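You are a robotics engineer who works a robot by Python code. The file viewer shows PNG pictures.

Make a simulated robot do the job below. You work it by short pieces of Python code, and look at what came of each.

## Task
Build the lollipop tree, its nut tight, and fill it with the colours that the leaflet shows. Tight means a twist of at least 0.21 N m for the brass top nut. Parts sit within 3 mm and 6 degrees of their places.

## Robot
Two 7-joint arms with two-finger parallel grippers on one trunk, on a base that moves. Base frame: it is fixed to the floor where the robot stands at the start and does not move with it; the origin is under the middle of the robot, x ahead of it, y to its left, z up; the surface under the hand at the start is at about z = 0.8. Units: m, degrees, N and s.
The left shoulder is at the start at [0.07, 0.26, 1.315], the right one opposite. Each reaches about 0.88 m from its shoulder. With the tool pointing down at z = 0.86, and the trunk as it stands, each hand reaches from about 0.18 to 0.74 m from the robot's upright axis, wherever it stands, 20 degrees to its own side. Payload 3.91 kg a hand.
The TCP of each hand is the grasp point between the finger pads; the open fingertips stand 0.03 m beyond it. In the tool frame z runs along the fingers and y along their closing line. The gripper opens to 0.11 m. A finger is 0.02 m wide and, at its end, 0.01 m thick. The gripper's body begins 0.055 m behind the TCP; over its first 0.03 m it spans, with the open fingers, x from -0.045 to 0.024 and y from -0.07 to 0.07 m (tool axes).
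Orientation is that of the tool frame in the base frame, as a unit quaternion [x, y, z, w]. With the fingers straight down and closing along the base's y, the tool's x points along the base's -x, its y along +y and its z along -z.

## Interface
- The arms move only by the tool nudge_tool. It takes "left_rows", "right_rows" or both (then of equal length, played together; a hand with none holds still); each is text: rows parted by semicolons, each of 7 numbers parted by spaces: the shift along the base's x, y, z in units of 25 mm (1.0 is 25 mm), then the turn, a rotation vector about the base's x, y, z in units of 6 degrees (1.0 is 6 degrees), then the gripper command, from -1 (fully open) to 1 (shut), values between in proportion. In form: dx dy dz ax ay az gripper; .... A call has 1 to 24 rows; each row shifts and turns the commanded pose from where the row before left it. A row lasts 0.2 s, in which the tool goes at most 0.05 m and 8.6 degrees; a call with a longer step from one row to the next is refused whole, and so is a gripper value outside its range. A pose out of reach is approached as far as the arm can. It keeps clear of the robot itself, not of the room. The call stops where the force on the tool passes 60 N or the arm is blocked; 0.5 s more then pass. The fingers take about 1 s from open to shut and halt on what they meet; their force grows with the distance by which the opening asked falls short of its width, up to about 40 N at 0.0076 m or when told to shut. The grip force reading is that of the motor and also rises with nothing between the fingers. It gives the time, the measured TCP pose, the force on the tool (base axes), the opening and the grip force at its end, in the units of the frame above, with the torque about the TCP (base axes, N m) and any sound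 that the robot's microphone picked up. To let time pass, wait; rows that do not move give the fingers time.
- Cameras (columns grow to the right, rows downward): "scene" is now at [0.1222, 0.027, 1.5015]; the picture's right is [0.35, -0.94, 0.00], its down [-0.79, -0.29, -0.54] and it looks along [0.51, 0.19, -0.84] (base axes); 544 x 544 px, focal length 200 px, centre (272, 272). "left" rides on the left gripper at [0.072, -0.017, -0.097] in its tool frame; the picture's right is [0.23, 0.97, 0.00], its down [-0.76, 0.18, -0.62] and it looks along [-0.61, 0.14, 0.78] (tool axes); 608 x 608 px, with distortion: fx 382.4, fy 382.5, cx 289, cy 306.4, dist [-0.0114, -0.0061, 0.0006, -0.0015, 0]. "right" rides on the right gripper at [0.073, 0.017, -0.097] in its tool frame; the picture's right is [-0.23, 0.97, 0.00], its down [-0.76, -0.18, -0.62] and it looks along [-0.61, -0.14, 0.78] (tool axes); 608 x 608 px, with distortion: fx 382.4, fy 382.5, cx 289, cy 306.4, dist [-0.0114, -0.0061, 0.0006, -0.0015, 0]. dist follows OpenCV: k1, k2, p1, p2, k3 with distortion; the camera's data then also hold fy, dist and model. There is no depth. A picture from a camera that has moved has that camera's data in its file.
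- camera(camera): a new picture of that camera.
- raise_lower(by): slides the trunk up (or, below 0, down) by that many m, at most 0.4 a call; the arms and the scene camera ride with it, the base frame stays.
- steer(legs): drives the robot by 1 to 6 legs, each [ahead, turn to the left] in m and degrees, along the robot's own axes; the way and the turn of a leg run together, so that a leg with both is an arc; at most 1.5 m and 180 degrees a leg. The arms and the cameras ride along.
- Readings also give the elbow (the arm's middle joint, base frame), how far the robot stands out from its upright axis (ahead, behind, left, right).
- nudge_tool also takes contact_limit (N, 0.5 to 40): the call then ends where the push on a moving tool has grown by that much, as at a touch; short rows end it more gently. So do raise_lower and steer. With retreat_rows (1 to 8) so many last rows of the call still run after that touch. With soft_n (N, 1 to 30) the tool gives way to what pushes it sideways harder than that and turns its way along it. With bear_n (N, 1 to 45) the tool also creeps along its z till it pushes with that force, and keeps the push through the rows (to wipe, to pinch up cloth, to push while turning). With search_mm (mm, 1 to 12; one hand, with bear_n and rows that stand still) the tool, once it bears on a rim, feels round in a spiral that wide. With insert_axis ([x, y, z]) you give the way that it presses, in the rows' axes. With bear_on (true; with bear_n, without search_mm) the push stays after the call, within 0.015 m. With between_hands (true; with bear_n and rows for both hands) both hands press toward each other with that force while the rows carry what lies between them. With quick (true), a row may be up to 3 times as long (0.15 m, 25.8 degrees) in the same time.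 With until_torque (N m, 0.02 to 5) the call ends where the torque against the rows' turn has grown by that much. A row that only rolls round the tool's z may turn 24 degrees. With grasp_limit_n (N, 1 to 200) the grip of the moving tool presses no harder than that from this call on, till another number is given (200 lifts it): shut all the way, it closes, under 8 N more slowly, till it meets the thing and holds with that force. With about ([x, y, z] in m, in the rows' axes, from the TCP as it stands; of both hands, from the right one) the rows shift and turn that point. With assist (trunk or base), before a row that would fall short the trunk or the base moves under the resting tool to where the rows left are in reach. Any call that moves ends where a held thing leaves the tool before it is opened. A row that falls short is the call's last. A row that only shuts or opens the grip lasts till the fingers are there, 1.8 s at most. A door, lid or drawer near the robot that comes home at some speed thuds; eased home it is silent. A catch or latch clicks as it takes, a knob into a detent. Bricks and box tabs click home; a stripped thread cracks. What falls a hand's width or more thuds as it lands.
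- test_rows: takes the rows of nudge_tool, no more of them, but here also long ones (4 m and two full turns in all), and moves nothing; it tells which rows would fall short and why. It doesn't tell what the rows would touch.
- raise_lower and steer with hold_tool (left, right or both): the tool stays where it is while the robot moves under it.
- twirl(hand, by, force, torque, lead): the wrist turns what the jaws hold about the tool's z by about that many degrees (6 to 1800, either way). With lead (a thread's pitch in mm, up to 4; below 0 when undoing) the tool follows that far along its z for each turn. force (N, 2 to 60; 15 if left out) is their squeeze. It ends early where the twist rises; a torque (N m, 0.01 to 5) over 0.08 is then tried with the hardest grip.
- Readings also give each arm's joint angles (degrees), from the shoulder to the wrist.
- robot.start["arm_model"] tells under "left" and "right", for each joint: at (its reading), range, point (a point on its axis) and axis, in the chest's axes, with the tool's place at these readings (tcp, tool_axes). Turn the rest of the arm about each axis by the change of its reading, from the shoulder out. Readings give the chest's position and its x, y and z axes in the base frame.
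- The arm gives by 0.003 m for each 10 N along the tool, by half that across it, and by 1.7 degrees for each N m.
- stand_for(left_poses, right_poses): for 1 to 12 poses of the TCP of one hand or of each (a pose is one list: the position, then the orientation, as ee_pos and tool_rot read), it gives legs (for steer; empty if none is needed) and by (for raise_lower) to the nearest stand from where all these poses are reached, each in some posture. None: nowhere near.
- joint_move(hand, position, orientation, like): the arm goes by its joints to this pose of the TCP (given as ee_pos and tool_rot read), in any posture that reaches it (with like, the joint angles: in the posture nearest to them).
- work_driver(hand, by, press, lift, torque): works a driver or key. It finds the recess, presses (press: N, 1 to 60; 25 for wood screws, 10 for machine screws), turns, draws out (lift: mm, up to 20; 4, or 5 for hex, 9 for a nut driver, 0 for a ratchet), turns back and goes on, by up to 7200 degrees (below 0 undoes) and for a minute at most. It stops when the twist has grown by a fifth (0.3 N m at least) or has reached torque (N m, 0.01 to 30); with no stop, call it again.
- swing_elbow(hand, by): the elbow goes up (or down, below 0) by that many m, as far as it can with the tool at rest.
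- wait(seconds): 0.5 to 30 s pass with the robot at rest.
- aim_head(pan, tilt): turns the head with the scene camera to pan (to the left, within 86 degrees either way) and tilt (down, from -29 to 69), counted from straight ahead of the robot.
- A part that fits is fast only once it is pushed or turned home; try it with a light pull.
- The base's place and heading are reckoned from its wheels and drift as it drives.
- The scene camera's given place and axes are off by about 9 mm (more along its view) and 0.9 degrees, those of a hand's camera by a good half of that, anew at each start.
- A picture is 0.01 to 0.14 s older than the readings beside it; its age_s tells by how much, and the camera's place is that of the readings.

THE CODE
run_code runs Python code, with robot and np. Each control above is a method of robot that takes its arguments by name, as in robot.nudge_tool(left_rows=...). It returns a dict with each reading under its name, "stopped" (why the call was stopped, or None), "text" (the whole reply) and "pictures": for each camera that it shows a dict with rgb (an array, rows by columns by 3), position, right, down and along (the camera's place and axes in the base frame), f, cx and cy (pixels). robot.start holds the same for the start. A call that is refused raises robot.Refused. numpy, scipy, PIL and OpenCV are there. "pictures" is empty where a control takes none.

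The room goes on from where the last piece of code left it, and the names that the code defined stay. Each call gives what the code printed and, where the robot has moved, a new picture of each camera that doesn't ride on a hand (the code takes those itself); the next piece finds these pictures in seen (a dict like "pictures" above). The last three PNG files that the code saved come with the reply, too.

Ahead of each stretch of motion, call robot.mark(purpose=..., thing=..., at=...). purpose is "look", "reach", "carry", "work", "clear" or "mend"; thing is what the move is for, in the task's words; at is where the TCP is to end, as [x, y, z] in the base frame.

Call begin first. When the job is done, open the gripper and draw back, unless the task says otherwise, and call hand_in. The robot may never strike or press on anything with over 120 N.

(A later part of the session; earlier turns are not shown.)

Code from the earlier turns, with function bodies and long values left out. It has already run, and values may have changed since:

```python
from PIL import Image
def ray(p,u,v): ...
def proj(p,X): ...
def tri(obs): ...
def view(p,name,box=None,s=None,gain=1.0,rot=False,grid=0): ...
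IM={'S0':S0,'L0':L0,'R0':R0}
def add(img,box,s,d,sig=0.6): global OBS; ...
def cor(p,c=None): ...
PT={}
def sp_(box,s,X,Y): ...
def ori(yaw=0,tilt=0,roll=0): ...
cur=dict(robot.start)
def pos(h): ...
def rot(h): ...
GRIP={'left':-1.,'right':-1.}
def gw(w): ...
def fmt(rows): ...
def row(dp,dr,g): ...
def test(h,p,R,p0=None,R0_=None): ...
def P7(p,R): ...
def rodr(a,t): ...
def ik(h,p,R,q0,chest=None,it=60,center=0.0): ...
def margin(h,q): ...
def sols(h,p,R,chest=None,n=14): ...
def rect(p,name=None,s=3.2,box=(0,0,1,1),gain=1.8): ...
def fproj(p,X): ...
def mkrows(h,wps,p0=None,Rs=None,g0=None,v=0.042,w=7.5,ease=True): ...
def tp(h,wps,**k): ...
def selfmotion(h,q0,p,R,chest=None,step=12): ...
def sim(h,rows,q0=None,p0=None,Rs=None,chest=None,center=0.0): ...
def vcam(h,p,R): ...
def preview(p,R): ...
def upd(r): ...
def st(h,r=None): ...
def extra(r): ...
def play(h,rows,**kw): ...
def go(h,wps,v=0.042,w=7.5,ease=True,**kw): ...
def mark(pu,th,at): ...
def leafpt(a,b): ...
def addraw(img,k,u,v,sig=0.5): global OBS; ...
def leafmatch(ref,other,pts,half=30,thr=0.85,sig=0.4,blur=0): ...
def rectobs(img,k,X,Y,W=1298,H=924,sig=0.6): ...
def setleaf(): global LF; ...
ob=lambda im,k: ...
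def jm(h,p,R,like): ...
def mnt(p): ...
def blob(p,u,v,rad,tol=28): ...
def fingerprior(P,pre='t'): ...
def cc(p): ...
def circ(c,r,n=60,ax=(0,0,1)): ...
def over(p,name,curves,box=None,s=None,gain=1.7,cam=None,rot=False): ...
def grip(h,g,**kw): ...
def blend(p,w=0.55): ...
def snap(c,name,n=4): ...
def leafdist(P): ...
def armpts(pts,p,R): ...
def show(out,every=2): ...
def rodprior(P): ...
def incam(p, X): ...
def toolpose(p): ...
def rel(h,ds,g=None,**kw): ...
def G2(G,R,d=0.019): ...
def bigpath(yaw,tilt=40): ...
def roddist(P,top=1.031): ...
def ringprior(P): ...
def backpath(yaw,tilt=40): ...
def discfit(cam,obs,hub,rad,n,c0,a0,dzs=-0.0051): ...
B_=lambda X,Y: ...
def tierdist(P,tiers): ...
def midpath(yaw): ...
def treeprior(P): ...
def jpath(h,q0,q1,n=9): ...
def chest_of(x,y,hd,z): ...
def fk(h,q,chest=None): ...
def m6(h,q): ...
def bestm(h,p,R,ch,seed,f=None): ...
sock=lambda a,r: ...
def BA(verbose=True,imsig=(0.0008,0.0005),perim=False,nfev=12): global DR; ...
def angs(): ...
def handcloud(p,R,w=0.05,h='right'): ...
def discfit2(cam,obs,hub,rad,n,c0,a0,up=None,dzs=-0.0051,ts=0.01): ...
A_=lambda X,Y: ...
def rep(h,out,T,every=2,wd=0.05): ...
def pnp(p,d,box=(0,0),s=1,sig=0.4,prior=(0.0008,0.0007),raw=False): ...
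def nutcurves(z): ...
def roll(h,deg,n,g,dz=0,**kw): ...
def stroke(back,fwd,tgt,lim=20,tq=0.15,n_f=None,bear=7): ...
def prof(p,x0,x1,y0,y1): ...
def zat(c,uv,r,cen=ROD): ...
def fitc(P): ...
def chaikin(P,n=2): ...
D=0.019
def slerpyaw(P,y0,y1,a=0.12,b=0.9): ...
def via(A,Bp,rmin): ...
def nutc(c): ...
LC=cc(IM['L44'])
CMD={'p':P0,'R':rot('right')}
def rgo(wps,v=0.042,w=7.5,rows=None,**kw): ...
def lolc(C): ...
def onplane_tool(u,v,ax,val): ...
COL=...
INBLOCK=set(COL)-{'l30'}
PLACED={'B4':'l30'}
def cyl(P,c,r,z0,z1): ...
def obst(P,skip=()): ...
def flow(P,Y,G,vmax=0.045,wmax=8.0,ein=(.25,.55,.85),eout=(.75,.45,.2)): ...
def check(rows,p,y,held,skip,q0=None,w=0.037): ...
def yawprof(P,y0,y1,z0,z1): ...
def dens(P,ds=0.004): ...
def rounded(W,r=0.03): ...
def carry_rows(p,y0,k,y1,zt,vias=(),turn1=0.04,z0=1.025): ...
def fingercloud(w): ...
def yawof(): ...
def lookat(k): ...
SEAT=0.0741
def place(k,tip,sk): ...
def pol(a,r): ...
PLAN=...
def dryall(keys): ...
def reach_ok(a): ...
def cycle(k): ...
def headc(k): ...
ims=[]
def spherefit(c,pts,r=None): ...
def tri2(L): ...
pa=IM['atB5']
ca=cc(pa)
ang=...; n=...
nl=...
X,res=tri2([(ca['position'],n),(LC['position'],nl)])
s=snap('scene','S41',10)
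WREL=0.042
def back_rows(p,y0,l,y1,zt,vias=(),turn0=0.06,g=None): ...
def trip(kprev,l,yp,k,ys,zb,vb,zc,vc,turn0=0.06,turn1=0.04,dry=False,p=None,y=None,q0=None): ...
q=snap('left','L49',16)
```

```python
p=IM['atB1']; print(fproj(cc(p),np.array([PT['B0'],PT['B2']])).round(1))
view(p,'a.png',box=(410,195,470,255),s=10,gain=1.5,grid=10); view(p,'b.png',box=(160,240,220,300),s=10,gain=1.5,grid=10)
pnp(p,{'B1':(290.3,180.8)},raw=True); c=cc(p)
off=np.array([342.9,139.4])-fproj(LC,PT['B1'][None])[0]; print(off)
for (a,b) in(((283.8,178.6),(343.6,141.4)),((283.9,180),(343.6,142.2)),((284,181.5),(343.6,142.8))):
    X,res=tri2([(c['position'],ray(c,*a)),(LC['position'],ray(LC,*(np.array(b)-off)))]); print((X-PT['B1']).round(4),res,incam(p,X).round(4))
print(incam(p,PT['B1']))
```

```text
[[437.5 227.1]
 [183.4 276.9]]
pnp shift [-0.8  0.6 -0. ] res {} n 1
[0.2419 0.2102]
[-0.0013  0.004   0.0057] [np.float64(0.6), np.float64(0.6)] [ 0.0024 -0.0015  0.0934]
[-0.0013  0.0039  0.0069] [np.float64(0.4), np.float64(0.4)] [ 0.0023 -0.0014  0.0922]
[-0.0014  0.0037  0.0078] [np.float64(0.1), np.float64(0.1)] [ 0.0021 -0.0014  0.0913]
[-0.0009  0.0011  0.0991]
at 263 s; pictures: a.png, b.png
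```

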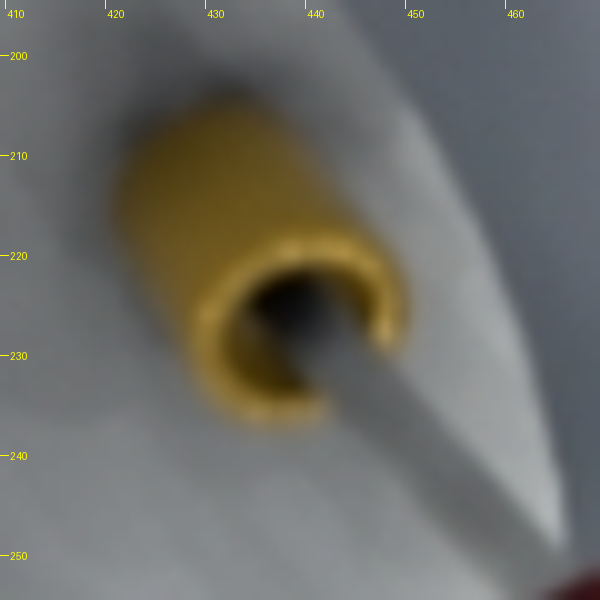

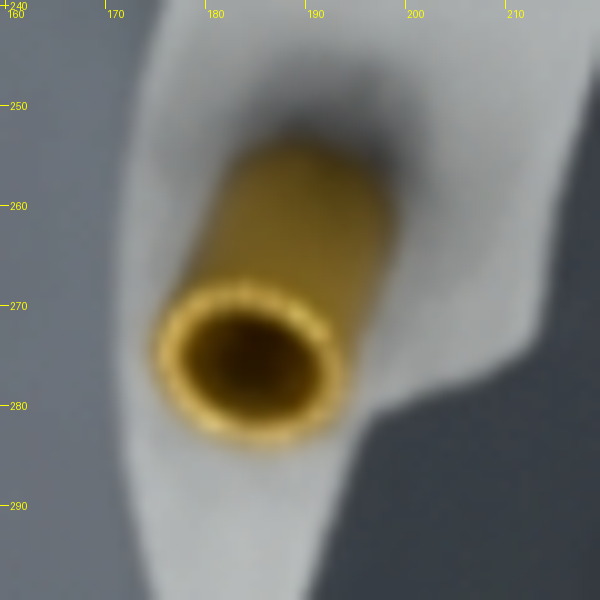

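```python
ZT=0.092; GAP=0.0075
def place(k,tip,sk):
    p=IM['at'+k]; zs=0.5*(incam(p,PT[k])[2]+CMD['p'][2]-PT[k][2])
    T=onplane_tool(tip[0],tip[1]+1.6,2,ZT); S=onplane_tool(sk[0],sk[1],2,zs); e=S-T
    d=CMD['R'].apply([e[0],e[1],0]); d[2]=0; print('tip',T.round(4),'sock',S.round(4),'corr',d.round(4)); assert np.linalg.norm(d)<0.0065
    dz=zs-SEAT+0.0010
    z1=0.001 if np.linalg.norm(d)>0.002 else 0.003
    rows=[row([d[0],d[1],-z1],np.zeros(3),1)]; rest=dz-z1
    rows+=[row([0,0,-(rest-0.002)/5],np.zeros(3),1)]*5+[row([0,0,-0.002],np.zeros(3),1)]
    mark('carry',COL[CMD['held']]+' lollipop',CMD['p']+d-[0,0,dz])
    r=rgo(None,rows=rows,contact_limit=6)
    if r['stopped']: CMD['p'][2]=0.5*(pos('right')[2]+PT[k][2]+SEAT) if abs(pos('right')[2]-PT[k][2]-SEAT)<0.003 else pos('right')[2]
    q=snap('right','in'+k,4); h=0.5*(incam(q,PT[k])[2]+pos('right')[2]-PT[k][2]); print('height over seat mm %.1f'%((h-SEAT)*1e3),'Fz',cur['right_contact_force'][2])
    ok=h-SEAT<0.0025
    if ok: PLACED[k]=CMD['held']
    view(q,'c.png',box=(230,160,350,300),s=5,gain=1.5,grid=10)
    return ok
ok=place('B1',(283.8,178.3),(290.3,180.8)); print(ok)
if ok: reach_ok(PLAN['B2']); dryall(['B2'])
```

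```text
tip [ 0.0028 -0.0014  0.092 ] sock [-0.0007  0.0012  0.0984] corr [ 0.0012 -0.0042  0.    ]
right t 264.7 p [0.5962 0.1873 0.9584] z [ 0.002  0.001 -1.   ] y [ 0.938 -0.348  0.001] F [0.4, 0.8, 0.8] T [-0.02, 0.01, 0.03] w 0.0256 ff 23.3 q [92.9, -10.9, -118.7, 73.6, -62.5, 10.6, -58.1] elb [0.573, -0.0293, 1.3262] STOP: stopped in row 7 (right hand): the force on the tool changed by as much as was asked; the commanded pose now lies on the row's line, as far along as the tool got
  >> right joints allow a turn about the tool's z of: [240.0, -130.0] | stopped in row 7 (right hand): the force on the tool changed by as much as was asked; the commanded pose now lies on the row's line, as far along as the tool got
height over seat mm 2.1 Fz 0.8
True
right hand would fall short: row 7, 8, 12, 13, 14 (row 7: joint 3, 4 at its end (1 is at the shoulder); short by 0.066 m and 3.0 degrees; another posture of the arm reaches the last pose; with assist the robot looks for a place from which the rows are in reach)
== B2 l02
19 rows err 0.0243 q [  94.   43. -145.  134.  -45.  -31.  -99.] j2min -11 hB1:2 hB1:4 hB1:26 pl2:41 S0:62 nut:44 nut:36 nut:34 nut:57 S2:83 hB4:113 hB4:132 l11:134 l12:121 l12:83 l12:40 l12:11 l12:4 l12:4
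17 rows err 0.0216 q [ 112.  -21. -137.   98.  -33.   14.  -87.] j2min -21 l12:10 l12:11 l12:28 l12:34 l01:43 l01:47 l00:54 l00:70 hB4:53 hB4:47 pl2:46 S1:38 M1:35 M1:27 pl1:18 pl1:18 M1:18
at 265 s; pictures: scene, c.png
```

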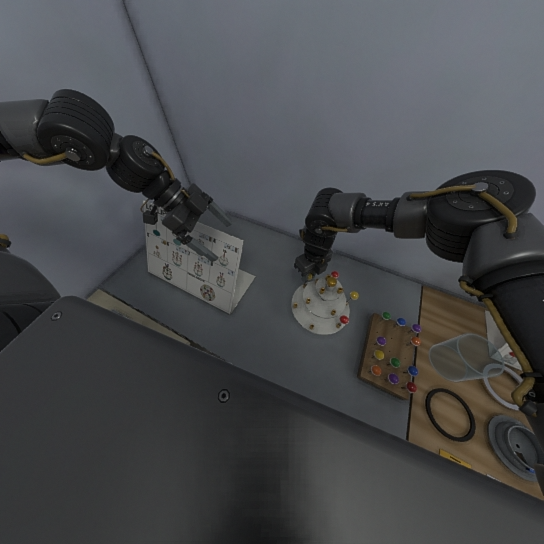

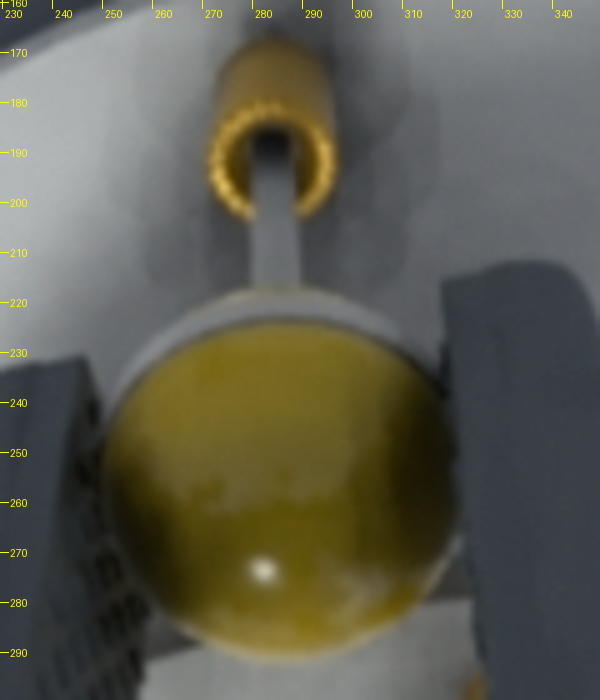

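```python
PLAN['B2']=('B1','l02',280,'B2',309.4,1.12,[pol(250,.06),np.array([0.51,-0.10,1.01])],1.06,[pol(215,.105),pol(165,.10)])
cp0=np.array(cur['chest position']).copy()
for up in(0.06,0.10):
    print('UP',up); cur['chest position']=(cp0+[0,0,up]).tolist()
    import io,contextlib
    f=io.StringIO()
    with contextlib.redirect_stdout(f): dryall(['B2','B3','M1','M0','M3','M2','S2','S0','S1'])
    for ln in f.getvalue().split('\n'): print(ln[:78])
cur['chest position']=cp0.tolist()
```

```text
UP 0.06
== B2 l02
20 rows err 0.0002 q [  84.   42. -144.  124.  -39.  -33. -106.] j2min -12 hB1
17 rows err 0.0001 q [  97.  -17. -130.   91.  -48.    6.  -97.] j2min -17 l12
== B3 l10
14 rows err 0.0002 q [  88.   21. -146.  117.  -37.  -24. -145.] j2min -17 hB2
12 rows err 0.0001 q [  99.  -10. -134.  111.  -44.   -6. -149.] j2min -10 l11
== M1 l11
12 rows err 0.0002 q [  88.   30. -146.  118.  -37.  -25. -163.] j2min -11 hB3
13 rows err 0.0001 q [ 106.  -10. -127.  102.  -48.    7. -109.] j2min -10 l12
== M0 l32
16 rows err 0.0002 q [  90.   35. -144.  102.  -37.   -9. -113.] j2min -11 hM1
15 rows err 0.0002 q [  99.   -6. -121.   84.  -59.   12.  -38.] j2min -6 l42:
== M3 l40
14 rows err 0.0001 q [  83.   26. -127.   90.  -50.   -6.  -16.] j2min -7 hM0:
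11 rows err 0.0002 q [  95.    8. -113.   96.  -67.    3.   48.] j2min 8 l41:1
== M2 l00
12 rows err 0.0002 q [  72.   32. -122.  123.  -62.  -35.   93.] j2min 8 hM3:5
11 rows err 0.0055 q [ 111.   -3. -137.  115.  -38.    2.  161.] j2min -3 l01:
== S2 l01
12 rows err 0.0002 q [  84.   31. -146.  125.  -39.  -34.  110.] j2min -4 hM2:
15 rows err 0.0298 q [ 120.   -3. -137.  110.  -37.   14.  113.] j2min -3 l12:
== S0 l42
14 rows err 0.0002 q [  91.   31. -146.   92.  -34.   -1.    5.] j2min -3 hS2:
15 rows err 0.0001 q [ 115.   -5. -130.   98.  -46.   19.  -12.] j2min -5 l41:
== S1 l20
15 rows err 0.0001 q [  90.   20. -146.  110.  -36.  -17.  -94.] j2min -6 hS0:
13 rows err 0.0002 q [ 117.   -7. -129.  108.  -43.   14. -123.] j2min -7 hB4:

UP 0.1
== B2 l02
20 rows err 0.0002 q [  72.   46. -132.  118.  -42.  -34. -113.] j2min -14 hB1
17 rows err 0.0001 q [  86.  -14. -123.   84.  -57.   -1. -105.] j2min -14 l12
== B3 l10
14 rows err 0.0002 q [  78.   26. -136.  110.  -44.  -27. -152.] j2min -14 hB2
12 rows err 0.0002 q [  88.   -6. -128.  105.  -54.  -11. -156.] j2min -6 l11:
== M1 l11
12 rows err 0.0002 q [  79.   33. -139.  112.  -40.  -27. -169.] j2min -6 hB3:
13 rows err 0.0001 q [  96.   -8. -122.   98.  -57.    1. -114.] j2min -8 l12:
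== M0 l32
16 rows err 0.0002 q [  80.   37. -134.   95.  -41.  -12. -119.] j2min -9 hM1:
15 rows err 0.0002 q [  90.   -5. -115.   79.  -66.    4.  -44.] j2min -5 l42:
== M3 l40
14 rows err 0.0001 q [  73.   27. -117.   83.  -54.  -11.  -24.] j2min -5 hM0:
11 rows err 0.0002 q [  85.   10. -105.   90.  -74.   -5.   42.] j2min 10 l41:
== M2 l00
12 rows err 0.0002 q [  61.   34. -111.  116.  -64.  -38.   82.] j2min 9 hM3:5
11 rows err 0.0001 q [  83.    9. -103.  108.  -78.  -11.  149.] j2min 9 l01:2
== S2 l01
12 rows err 0.0001 q [  60.   43. -111.  117.  -60.  -38.   98.] j2min 9 hM2:5
15 rows err 0.0195 q [ 114.   -3. -136.  108.  -39.   10.  111.] j2min -3 l12:
== S0 l42
14 rows err 0.0002 q [  85.   29. -146.   86.  -32.   -1.    4.] j2min -3 hS2:
15 rows err 0.0001 q [ 110.   -6. -131.   96.  -45.   15.  -13.] j2min -6 l41:
== S1 l20
15 rows err 0.0001 q [  84.   20. -146.  104.  -34.  -17.  -97.] j2min -7 hS0:
13 rows err 0.0002 q [ 112.   -8. -131.  106.  -43.   10. -124.] j2min -8 hB4:
at 265 s; pictures: none, as the robot has not moved
```

```python
mark('clear','yellow lollipop',CMD['p']+[0,0,0.10])
grip('right',gw(WREL))
IM['relB1']=snap('right','tmp',3)
r=upd(robot.raise_lower(by=0.10)); st('right'); st('left'); extra(r); print(cur['chest position'],cur['trunk travel left (down, up)'])
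CMD['p']=CMD['p']+[0,0,0.10]; print(CMD['p'])
p=snap('right','R20',6)
over(p,'a.png',[circ(PT[k],.0058,16) for k in PT if k[0] in 'BMS' and len(k)==2],box=(130,60,480,380),s=3,gain=1.4)
q=snap('left','L50',8)
over(q,'b.png',[circ(PT[k],.0058,12) for k in PT if k[0] in 'BMS' and len(k)==2],box=(180,0,380,220),s=5,gain=1.4)
print(toolpose(p)[0])
```

```text
right t 265.2 p [0.5963 0.1876 0.9582] z [ 0.  0. -1.] y [ 0.938 -0.348  0.   ] F [0.1, -0.6, -0.4] T [0.01, -0.02, -0.02] w 0.0422 ff 0.1 q [92.9, -10.9, -118.7, 73.6, -62.5, 10.6, -58.1] elb [0.573, -0.0293, 1.3262] STOP: None
  >> right joints allow a turn about the tool's z of: [240.0, -130.0]
right t 267.2 p [0.5967 0.1873 1.0566] z [ 0.  0. -1.] y [ 0.938 -0.348  0.   ] F [-0.7, 0.4, -0.5] T [0.01, -0.03, 0.04] w 0.0422 ff 0.0 q [92.8, -10.9, -118.8, 73.6, -62.4, 10.5, -58.0] elb [0.5767, -0.0288, 1.4257] STOP: None
left t 267.2 p [0.4211 0.3896 1.2689] z [ 0.263 -0.524 -0.81 ] y [0.897 0.443 0.004] F [0.2, 0.2, 0.3] T [-0.04, 0.01, -0.02] w 0.1079 ff 0.0 q [121.8, 71.6, -114.1, 134.4, -51.5, 19.3, 82.0] elb [0.1474, 0.6547, 1.4878] STOP: None
[0.111, 0.0165, 1.4199] [-0.93, 0.01]
[0.596  0.1863 1.0574]
[0.5967 0.1877 1.0568]
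at 267 s; pictures: scene, a.png, b.png
```

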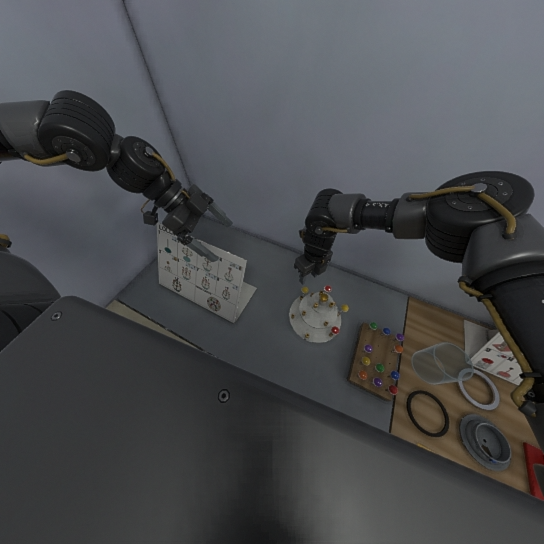

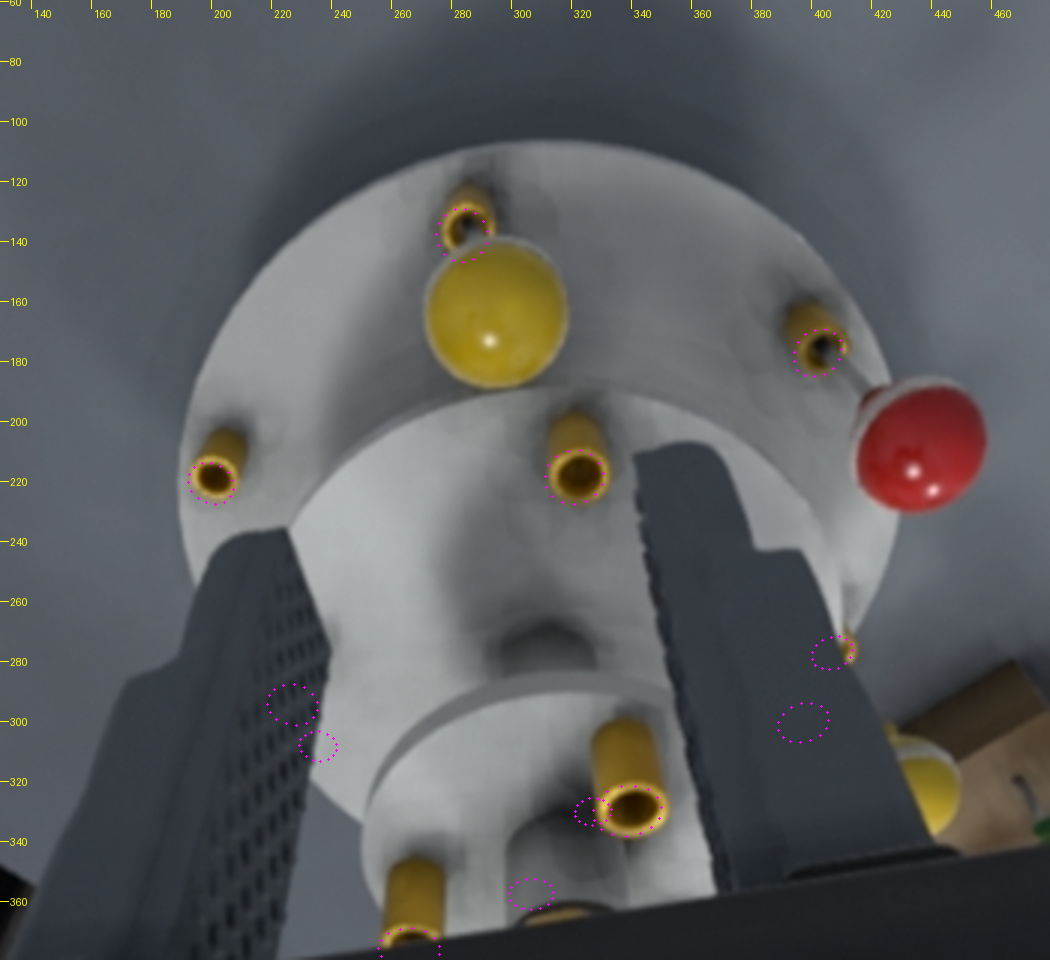

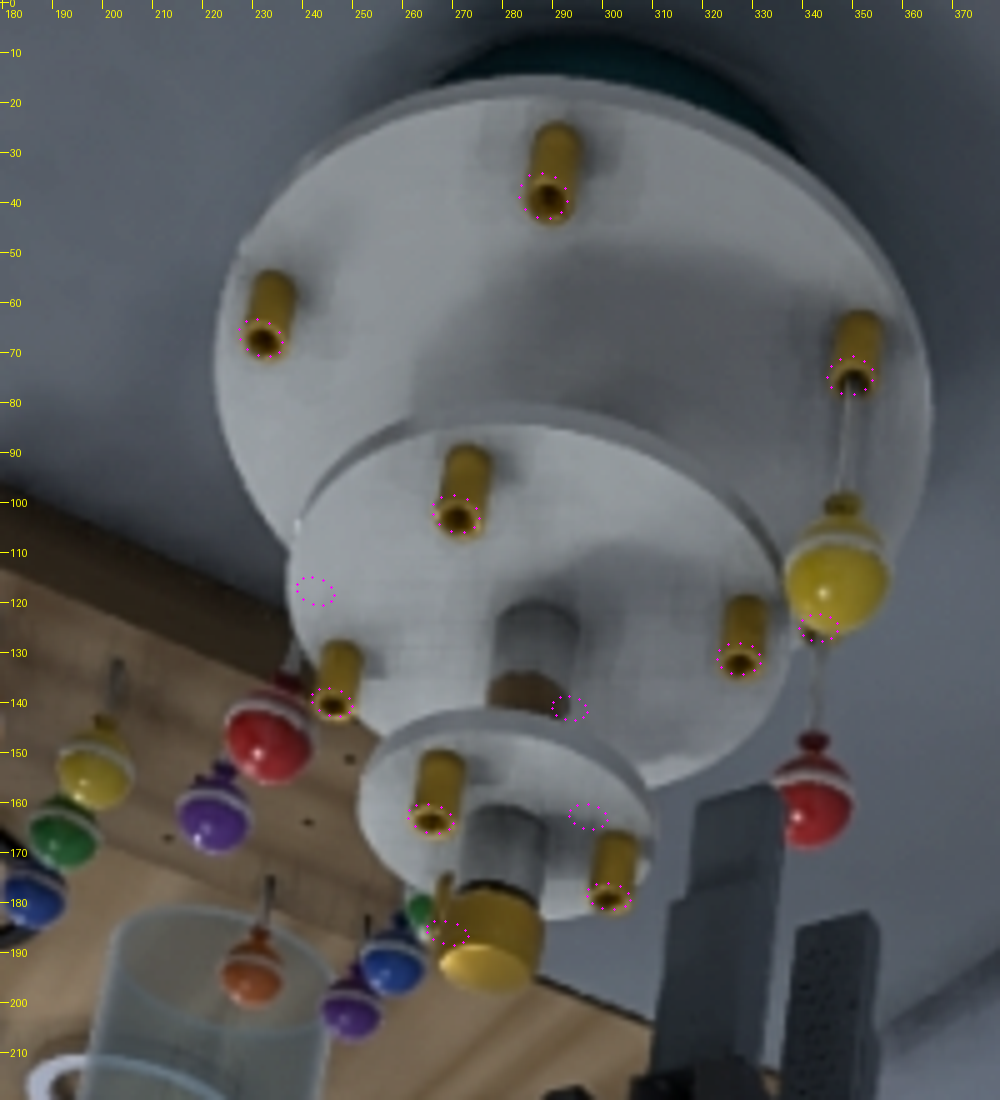

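```python
pnp(IM['L50'],{'B2':(549,197),'B3':(263,341),'M1':(457,518),'M0':(740,663),'M2':(332,704),'S1':(430,820),'S0':(608,899)},box=(180,0),s=5); LC=cc(IM['L50'])
def trip(kprev,l,yp,k,ys,zb,vb,zc,vc,turn0=0.06,turn1=0.04,dry=False,p=None,y=None,q0=None):
    p=CMD['p'].copy() if p is None else p; y=yawof() if y is None else y; Pk=PT[l]+[0,0,D]
    rb=back_rows(p,y,l,yp,zb,vb,turn0); rc=carry_rows(Pk,yp,k,ys,zc,vc,turn1)
    if dry:
        was=kprev in PLACED; PLACED.setdefault(kprev,'?')
        q=check(rb,p,y,False,(l,),q0=q0); q=check(rc,Pk,yp,True,(k,l),q0=q)
        if not was: del PLACED[kprev]
        return q
    if GRIP['right']>0.9:
        mark('clear',COL[PLACED[kprev]]+' lollipop',p+[0,0,0.04])
        grip('right',gw(WREL))
        IM['rel'+kprev]=snap('right','tmp',3)
    mark('reach',COL[l]+' lollipop',Pk)
    r=rgo(None,rows=rb); CMD['y']=yp
    assert r['stopped'] is None and np.linalg.norm(pos('right')-Pk)<0.004,'reach'
    IM['pre'+l]=snap('right','tmp',3); IM['side'+kprev]=snap('left','tmp',4)
    r=grip('right',1)
    assert 0.024<cur['right_grip_width']<0.0275,'grip'
    IM['grip'+l]=snap('right','tmp',4); INBLOCK.discard(l); CMD['held']=l
    mark('carry',COL[l]+' lollipop',PT[k]+[0,0,SEAT])
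    r=rgo(None,rows=rc); CMD['y']=ys
    assert r['stopped'] is None,'carry'
PLAN['B2']=('B1','l02',280,'B2',309.4,1.115,[pol(250,.05),np.array([0.505,-0.14,1.01])],1.06,[pol(215,.105),pol(165,.10)])
PLAN['B3']=('B2','l10',325,'B3',364,1.03,[pol(170,.115),pol(220,.125)],1.055,[pol(225,.11)])
PLAN['M1']=('B3','l11',328,'M1',324.2,1.02,[pol(225,.125)],1.075,[pol(225,.10),pol(180,.08)])
dryall(['B2','B3','M1']); reach_ok(PLAN['B2'])
```

```text
pnp shift [-0.3  0.  -0.3] res {'B2': [-0.9, 0.3]} n 7
== B2 l02
17 rows err 0.0002 q [  71.   46. -131.  118.  -43.  -35. -114.] j2min -10 S0:49 S0:57 nut:60 nut:48 nut:46 nut:47 nut:66 S2:85 hB4:96 l00:103 l11:98 l11:102 l12:82 l12:40 l12:11 l12:4 l12:4
17 rows err 0.0001 q [  85.  -13. -123.   85.  -58.   -2. -105.] j2min -13 l12:10 l12:11 l12:28 l12:34 l01:43 l01:47 l00:54 l00:70 hB4:53 hB4:47 pl2:46 S1:38 M1:35 M1:27 pl1:18 pl1:18 M1:18
== B3 l10
14 rows err 0.0002 q [  76.   27. -134.  111.  -45.  -27. -143.] j2min -14 hB2:5 hB2:6 hB2:23 pl2:37 pl2:35 pl2:36 pl2:44 hB4:48 hB4:52 hB4:69 l20:40 l20:14 l20:8 l20:8
12 rows err 0.0002 q [  87.   -5. -126.  106.  -56.  -12. -151.] j2min -5 l20:10 l20:11 l20:30 l20:34 l20:56 hB4:51 hB4:35 hB4:36 pl1:28 pl1:18 pl1:18 pl1:18
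== M1 l11
12 rows err 0.0002 q [  77.   34. -136.  112.  -41.  -28. -153.] j2min -5 hB3:5 hB3:6 hB3:21 hB3:37 hB4:45 hB4:46 hB4:68 l01:75 l12:42 l12:16 l12:10 l12:10
14 rows err 0.0001 q [  95.   -8. -121.   98.  -58.    0. -114.] j2min -8 l01:12 l01:13 l01:29 l01:33 l01:52 l20:66 hB4:66 hB4:43 hB4:40 hB3:38 pl2:30 pl2:18 pl2:17 S1:15
every row is in reach
at 267 s; pictures: scene
```

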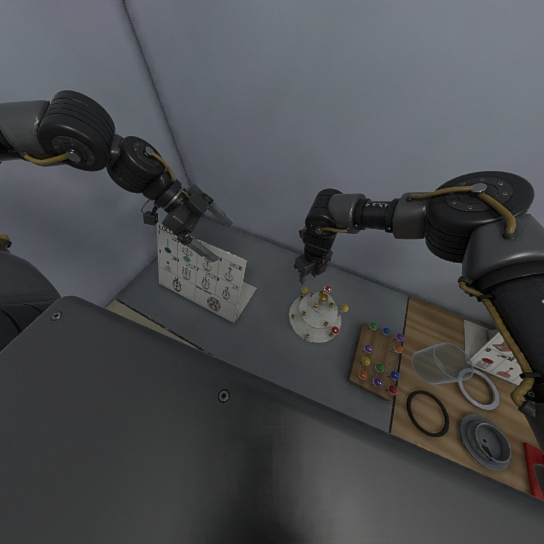

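```python
PLAN['B2']=('B1','l02',302,'B2',309.4,1.115,[pol(250,.05),np.array([0.505,-0.14,1.01])],1.06,[pol(215,.105),pol(165,.10)])
cycle('B2')
view(IM['gripl02'],'c.png',box=(200,150,380,310),s=4,gain=1.3,grid=10)
```

```text
every row is in reach
right t 271.0 p [ 0.4887 -0.2169  0.8997] z [-0.005 -0.002 -1.   ] y [ 0.847  0.531 -0.005] F [1.1, 0.0, 0.4] T [0.04, -0.01, 0.01] w 0.0373 ff 0.1 q [67.6, 48.1, -124.3, 117.3, -47.5, -34.7, -136.7] elb [0.5503, -0.4088, 1.3042] STOP: None
  >> right joints allow a turn about the tool's z of: [310.0, -40.0]
right t 272.0 p [ 0.4886 -0.2169  0.8997] z [-0.004  0.    -1.   ] y [ 0.847  0.531 -0.004] F [0.2, -0.6, 0.1] T [-0.01, 0.0, -0.02] w 0.0249 ff 23.6 q [67.5, 48.2, -124.3, 117.3, -47.5, -34.8, -136.7] elb [0.5499, -0.4109, 1.2993] STOP: None
  >> right joints allow a turn about the tool's z of: [310.0, -40.0]
right t 275.8 p [0.5072 0.1762 0.9822] z [-0.     0.004 -1.   ] y [0.772 0.635 0.003] F [0.9, 0.0, -0.4] T [-0.04, -0.02, 0.0] w 0.0249 ff 22.5 q [82.0, -11.6, -117.5, 83.4, -63.3, -5.1, -108.7] elb [0.5671, -0.0246, 1.3555] STOP: None
  >> right joints allow a turn about the tool's z of: [290.0, -80.0]
box (256, 149, 316, 229) pred socket 286.4 179.9 in tool [-0.0001 -0.0008  0.0994]
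at 276 s; pictures: scene, a.png, b.png, c.png
```

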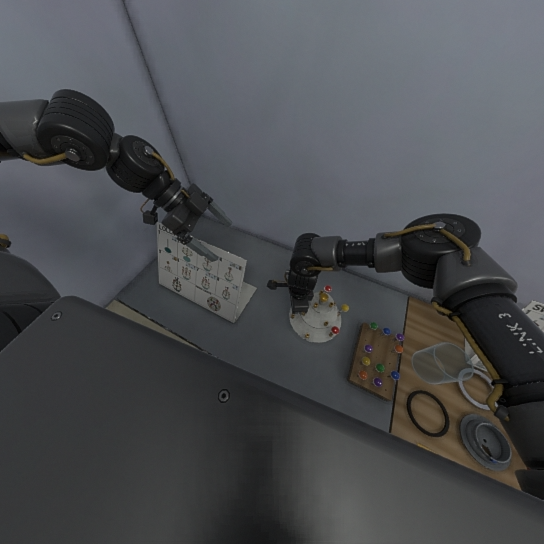

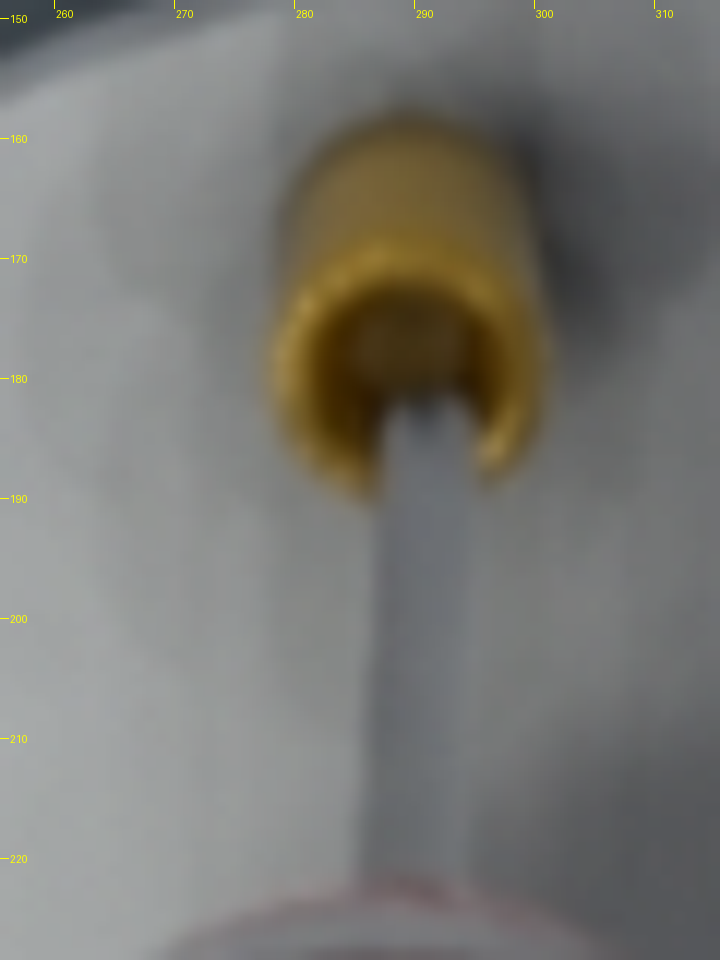

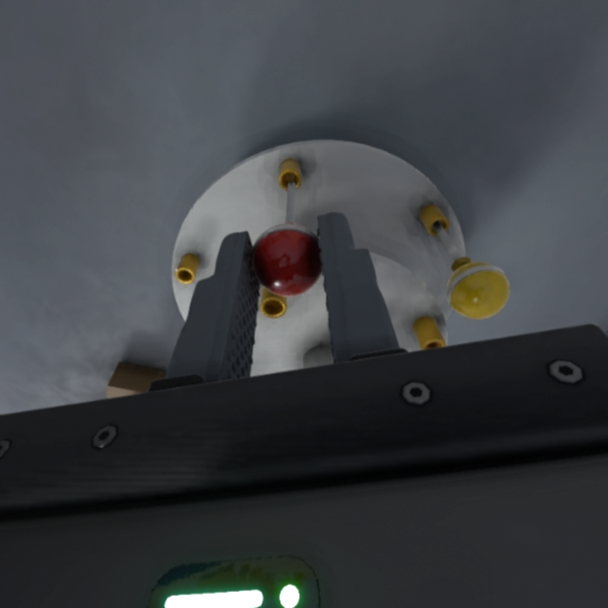

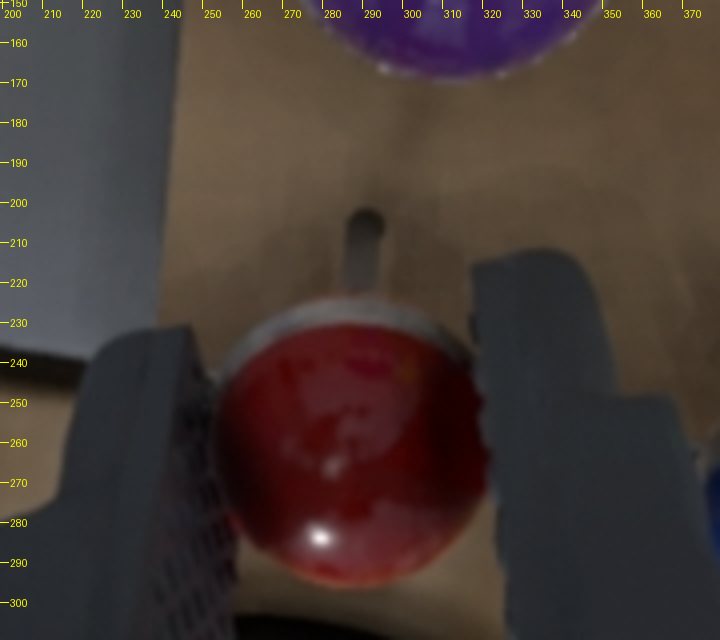

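```python
ok=place('B2',(291.2,181.2),(289.6,179.9)); print(ok)
if ok: cycle('B3')
```

```text
tip [0.0005 0.002  0.092 ] sock [-0.0005  0.0009  0.0994] corr [-0.0002 -0.0014  0.    ]
right t 277.6 p [0.507  0.1745 0.958 ] z [ 0.001  0.002 -1.   ] y [0.772 0.635 0.002] F [0.3, 0.2, 4.3] T [0.01, 0.0, 0.01] w 0.0249 ff 23.0 q [79.4, -12.1, -119.5, 80.2, -61.5, -6.0, -110.8] elb [0.5577, -0.0251, 1.3386] STOP: None
  >> right joints allow a turn about the tool's z of: [290.0, -70.0]
height over seat mm 1.5 Fz 4.3
True
every row is in reach
right t 278.7 p [0.5073 0.175  0.9579] z [-0.001  0.003 -1.   ] y [0.772 0.635 0.001] F [-0.5, -0.2, 0.0] T [-0.01, 0.04, 0.01] w 0.0421 ff 0.2 q [79.4, -12.2, -119.4, 80.2, -61.5, -5.9, -110.8] elb [0.5577, -0.0251, 1.3386] STOP: None
  >> right joints allow a turn about the tool's z of: [290.0, -70.0]
right t 282.0 p [ 0.5189 -0.1158  0.8991] z [-0.002  0.001 -1.   ] y [ 0.576  0.817 -0.001] F [0.4, -0.3, 0.2] T [0.01, 0.0, -0.01] w 0.037 ff 0.1 q [72.9, 30.0, -126.5, 110.0, -50.6, -28.2, -145.0] elb [0.6003, -0.2984, 1.303] STOP: None
  >> right joints allow a turn about the tool's z of: [320.0, -30.0]
right t 283.0 p [ 0.5184 -0.1158  0.899 ] z [-0.002  0.001 -1.   ] y [ 0.576  0.817 -0.001] F [-0.6, 0.1, 0.3] T [-0.03, 0.0, 0.01] w 0.0254 ff 23.8 q [72.9, 29.9, -126.5, 110.0, -50.6, -28.2, -144.9] elb [0.5972, -0.2955, 1.3003] STOP: None
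  >> right joints allow a turn about the tool's z of: [320.0, -30.0]
right t 286.0 p [0.4764 0.0921 0.9826] z [-0.002 -0.    -1.   ] y [-0.07   0.998  0.   ] F [0.7, -0.4, -0.3] T [0.0, 0.01, 0.02] w 0.0254 ff 23.0 q [83.5, -2.8, -120.8, 104.5, -61.6, -13.6, -153.1] elb [0.5918, -0.0768, 1.3631] STOP: None
  >> right joints allow a turn about the tool's z of: [330.0, -20.0]
box (256, 148, 316, 228) pred socket 286.6 178.2 in tool [ 0.0005 -0.0005  0.1001]
at 286 s; pictures: scene, c.png, a.png, b.png
```

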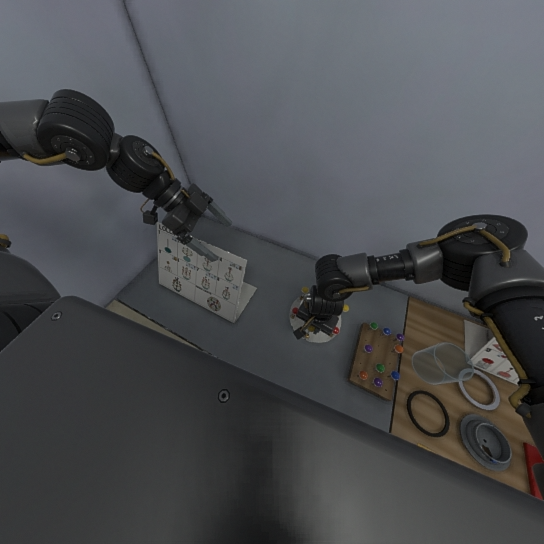

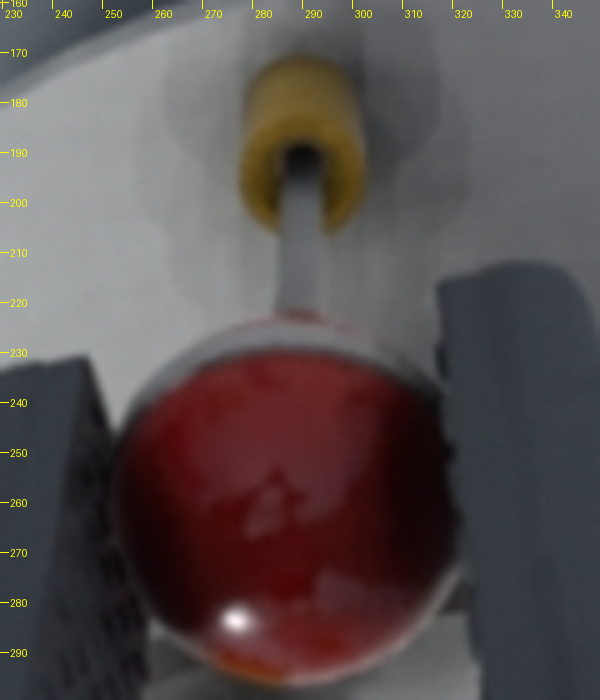

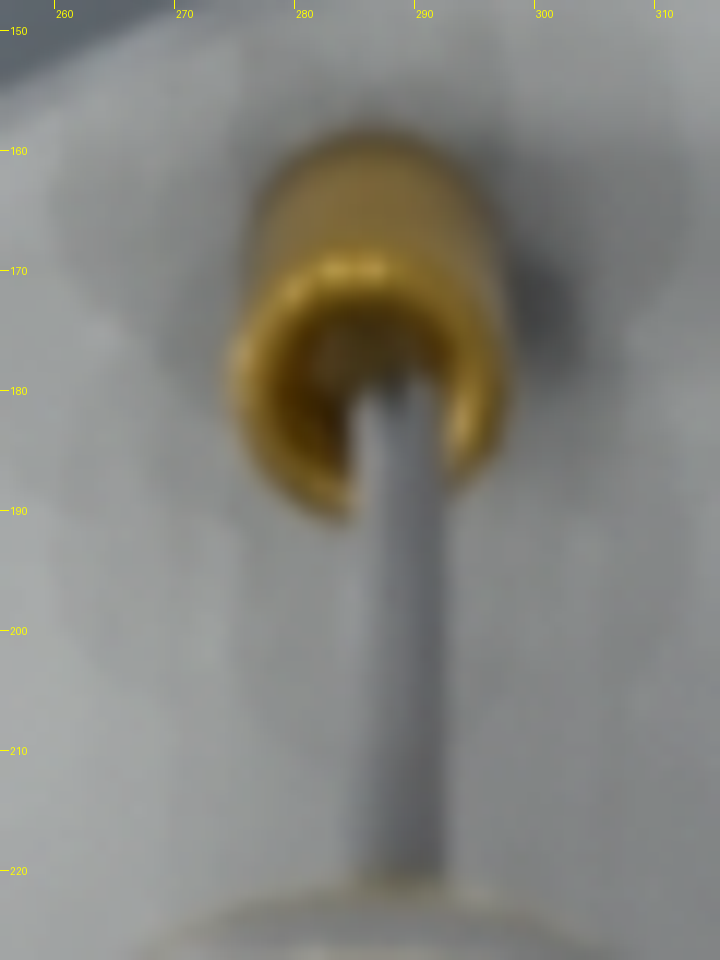

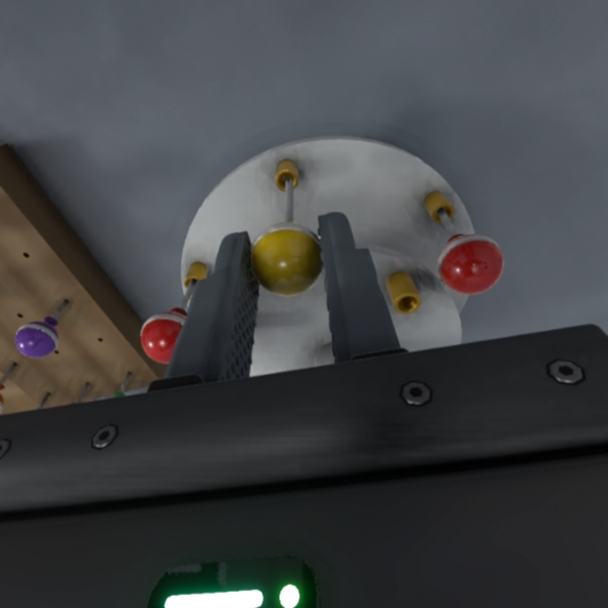

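```python
ok=place('B3',(288.4,179.2),(286.2,179.9)); print(ok)
if ok: cycle('M1')
```

```text
tip [0.0018 0.0008 0.092 ] sock [-0.0003 -0.0009  0.0998] corr [ 0.0022 -0.0015  0.    ]
right t 288.2 p [0.4778 0.0909 0.9562] z [-0.004 -0.    -1.   ] y [-0.07   0.998  0.   ] F [-0.5, -0.4, 1.0] T [-0.03, 0.02, 0.0] w 0.0254 ff 23.4 q [80.6, -3.0, -122.6, 100.9, -59.8, -14.9, -156.2] elb [0.5877, -0.0778, 1.3444] STOP: stopped in row 7 (right hand): the force on the tool changed by as much as was asked; the commanded pose now lies on the row's line, as far along as the tool got
  >> right joints allow a turn about the tool's z of: [330.0, -20.0] | stopped in row 7 (right hand): the force on the tool changed by as much as was asked; the commanded pose now lies on the row's line, as far along as the tool got
height over seat mm -0.2 Fz 1.0
True
every row is in reach
right t 289.0 p [0.4783 0.0909 0.9578] z [-0.004 -0.    -1.   ] y [-0.07   0.998  0.   ] F [-0.7, -0.9, -0.2] T [0.0, 0.02, 0.01] w 0.0423 ff 0.2 q [80.6, -2.9, -122.7, 100.9, -59.8, -15.0, -156.2] elb [0.5923, -0.0777, 1.3416] STOP: None
  >> right joints allow a turn about the tool's z of: [330.0, -20.0]
right t 292.0 p [ 0.5248 -0.1631  0.9   ] z [-0.006 -0.    -1.   ] y [ 0.527  0.85  -0.004] F [-0.1, 0.0, 0.6] T [-0.02, -0.01, -0.04] w 0.0374 ff 0.0 q [71.6, 38.5, -124.3, 111.3, -50.2, -28.5, -156.4] elb [0.5836, -0.3496, 1.3035] STOP: None
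  >> right joints allow a turn about the tool's z of: [340.0, -20.0]
right t 293.4 p [ 0.5243 -0.1629  0.9005] z [-0.006 -0.    -1.   ] y [ 0.527  0.85  -0.004] F [-1.6, -0.7, 0.7] T [-0.06, 0.12, -0.01] w 0.025 ff 23.4 q [71.6, 38.5, -124.3, 111.3, -50.4, -28.5, -156.1] elb [0.5817, -0.3512, 1.3011] STOP: None
  >> right joints allow a turn about the tool's z of: [340.0, -20.0]
right t 296.7 p [0.5162 0.1417 1.0471] z [ 0.003  0.003 -1.   ] y [0.581 0.814 0.004] F [0.0, -0.6, 0.2] T [-0.01, 0.01, 0.0] w 0.0248 ff 23.3 q [89.4, -5.0, -112.9, 96.7, -67.3, -3.3, -118.2] elb [0.589, -0.0628, 1.4043] STOP: None
  >> right joints allow a turn about the tool's z of: [290.0, -60.0]
box (255, 149, 315, 229) pred socket 285.1 179.2 in tool [ 0.     -0.0014  0.1004]
at 297 s; pictures: scene, c.png, a.png, b.png
```

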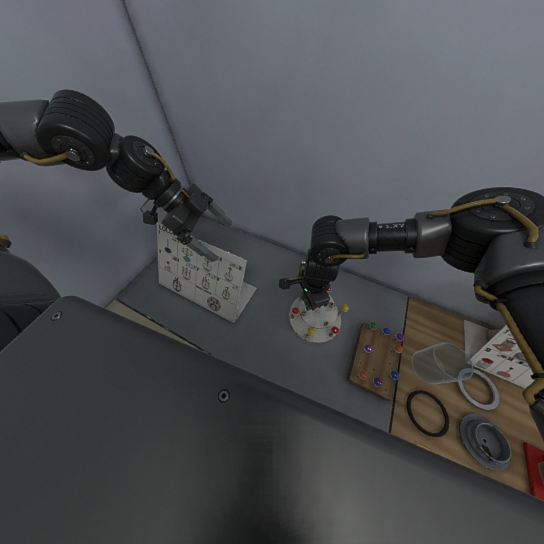

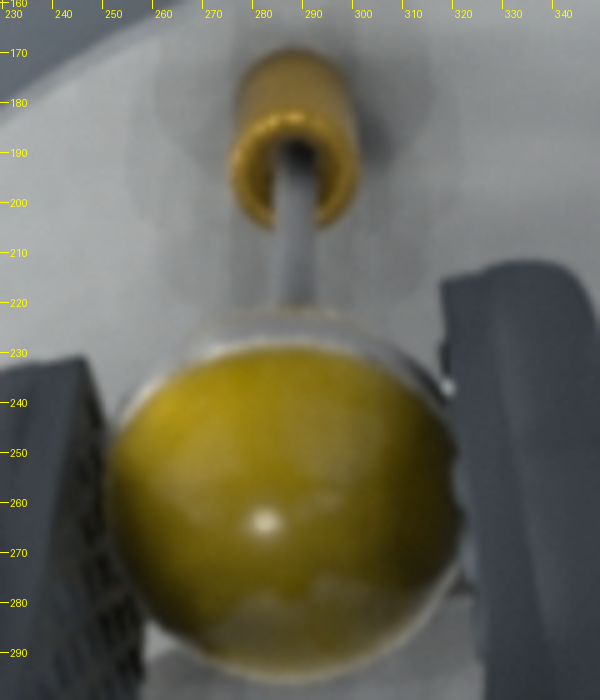

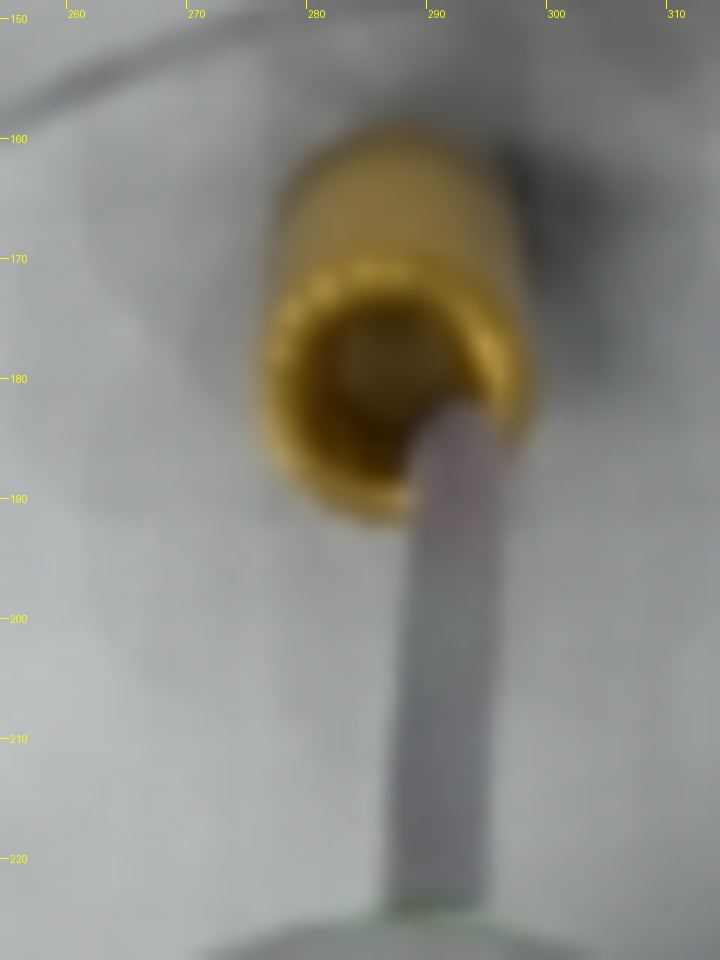

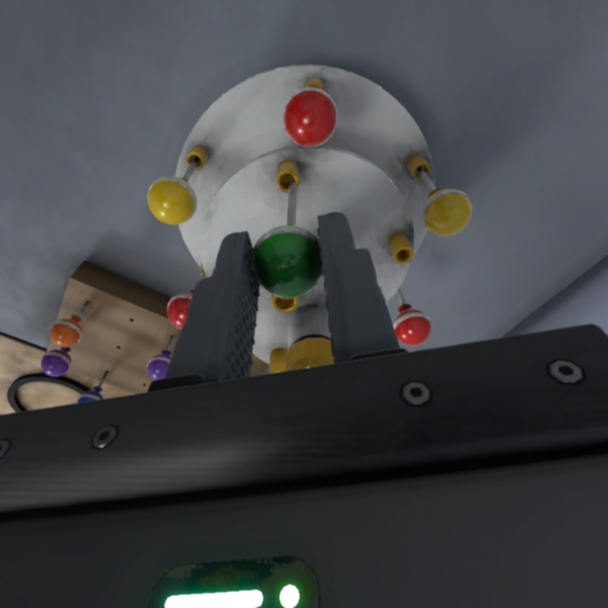

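```python
ok=place('M1',(292.7,181.8),(287.2,181.0)); print(ok)
PLAN['M0']=('M1','l32',245,'M0',234,1.12,(),1.075,[pol(-30,.10),pol(15,.085)])
PLAN['M3']=('M0','l40',165,'M3',144.1,1.085,[pol(10,.095)],1.075,[pol(-58,.14)])
PLAN['M2']=('M3','l00',65,'M2',54.2,1.08,(),1.075,[pol(242,.14)])
PLAN['S2']=('M2','l01',75,'S2',99,1.08,[np.array([0.495,-0.08,1.02])],1.135,[np.array([0.535,-0.02,1.115])])
if ok: reach_ok(PLAN['M0']); dryall(['M0','M3','M2','S2','S0','S1'])
```

```text
tip [-0.      0.0027  0.092 ] sock [-0.001  -0.0005  0.0999] corr [-0.0011 -0.0031  0.    ]
right t 298.7 p [0.5159 0.1385 1.023 ] z [ 0.001  0.002 -1.   ] y [0.581 0.814 0.002] F [0.2, 0.3, 0.5] T [0.0, 0.05, 0.0] w 0.0247 ff 22.5 q [86.9, -5.1, -114.7, 94.9, -65.8, -5.2, -119.8] elb [0.5885, -0.0621, 1.3918] STOP: stopped in row 7 (right hand): the force on the tool changed by as much as was asked; the commanded pose now lies on the row's line, as far along as the tool got
  >> right joints allow a turn about the tool's z of: [290.0, -60.0] | stopped in row 7 (right hand): the force on the tool changed by as much as was asked; the commanded pose now lies on the row's line, as far along as the tool got
height over seat mm 2.4 Fz 0.5
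True
every row is in reach
== M0 l32
16 rows err 0.0002 q [  72.   42. -118.   94.  -51.  -16.  -90.] j2min -5 hM1:2 hM1:4 hM1:26 nut:42 nut:37 nut:38 S2:65 S2:96 hB4:127 l41:138 jar:120 jar:80 l42:41 l42:12 l42:5 l42:5
15 rows err 0.0002 q [  85.   -3. -107.   77.  -73.   -1.  -48.] j2min -3 l42:8 l42:10 l42:28 l42:34 l42:51 l41:58 l40:62 hB5:63 hB5:38 hB5:35 hB0:39 pl2:32 pl2:19 pl2:17 S0:15
== M3 l40
15 rows err 0.0002 q [  67.   29. -105.   81.  -61.  -16.   -9.] j2min -4 hM0:5 hM0:6 hM0:20 hM0:36 hM0:44 nut:53 pl2:55 pl2:67 hB5:75 hB5:84 l41:71 l41:36 l41:10 l41:4 l41:4
11 rows err 0.0002 q [ 80.  10. -97.  89. -81.  -9.  40.] j2min 10 l41:9 l41:10 l41:26 l41:35 l41:57 hB5:69 hB5:45 hB5:32 pl2:24 pl2:17 pl2:17
== M2 l00
16 rows err 0.0002 q [  57.   35. -106.  116.  -68.  -39.  116.] j2min 10 hM3:5 hM3:6 hM3:16 hM3:25 hM3:31 hM3:49 pl2:70 hB4:81 hB4:90 hB4:106 l01:96 l01:68 l01:41 l01:20 l01:16 l01:16
11 rows err 0.0002 q [  81.   10. -101.  108.  -80.  -13.  149.] j2min 10 l01:16 l01:17 l01:32 l01:36 l01:63 hB4:80 hB4:52 hB4:36 pl2:27 pl2:17 pl2:17
== S2 l01
12 rows err 0.0001 q [  58.   43. -109.  117.  -61.  -39.   97.] j2min 10 hM2:5 hM2:6 hM2:17 hM2:28 hM2:57 hB4:89 l20:108 l12:88 l12:48 l12:26 l12:22 l12:22
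13 rows err 0.0001 q [ 90.   9. -99. 104. -81.  -3. 100.] j2min 9 l12:27 l12:28 l12:40 l12:54 l12:71 l20:92 l20:98 hB4:82 hM2:55 hM2:34 nut:31 nut:17 nut:16
== S0 l42
14 rows err 0.0002 q [  72.   39. -115.   83.  -52.  -10.  -10.] j2min 9 hS2:5 hS2:6 hS2:15 hS2:33 hS2:69 hM3:104 hS2:130 l41:143 jar:109 jar:73 l41:39 l41:12 l41:5 l41:5
15 rows err 0.0002 q [  95.    1. -107.   92.  -73.    4.  -23.] j2min 1 l41:10 l41:10 l41:27 l41:35 l41:46 l41:59 l41:81 hS2:88 hM3:73 hM3:45 hM3:34 hM3:35 nut:19 nut:16 nut:16
== S1 l20
15 rows err 0.0002 q [  73.   29. -124.  102.  -51.  -22. -106.] j2min 1 hS0:5 hS0:6 hS0:24 hS0:46 hS2:51 hS2:46 hS2:50 hS2:75 hS2:105 hS2:90 hS2:66 hS2:55 hM2:53 hM2:47 hB4:43
13 rows err 0.0001 q [  99.   -0. -112.  104.  -66.    4. -130.] j2min -0 hB4:45 hM2:49 hS2:54 hS2:57 hS2:70 hB4:67 hB4:57 hM2:34 hM2:27 hM2:32 nut:20 nut:16 nut:16
at 299 s; pictures: scene, c.png
```

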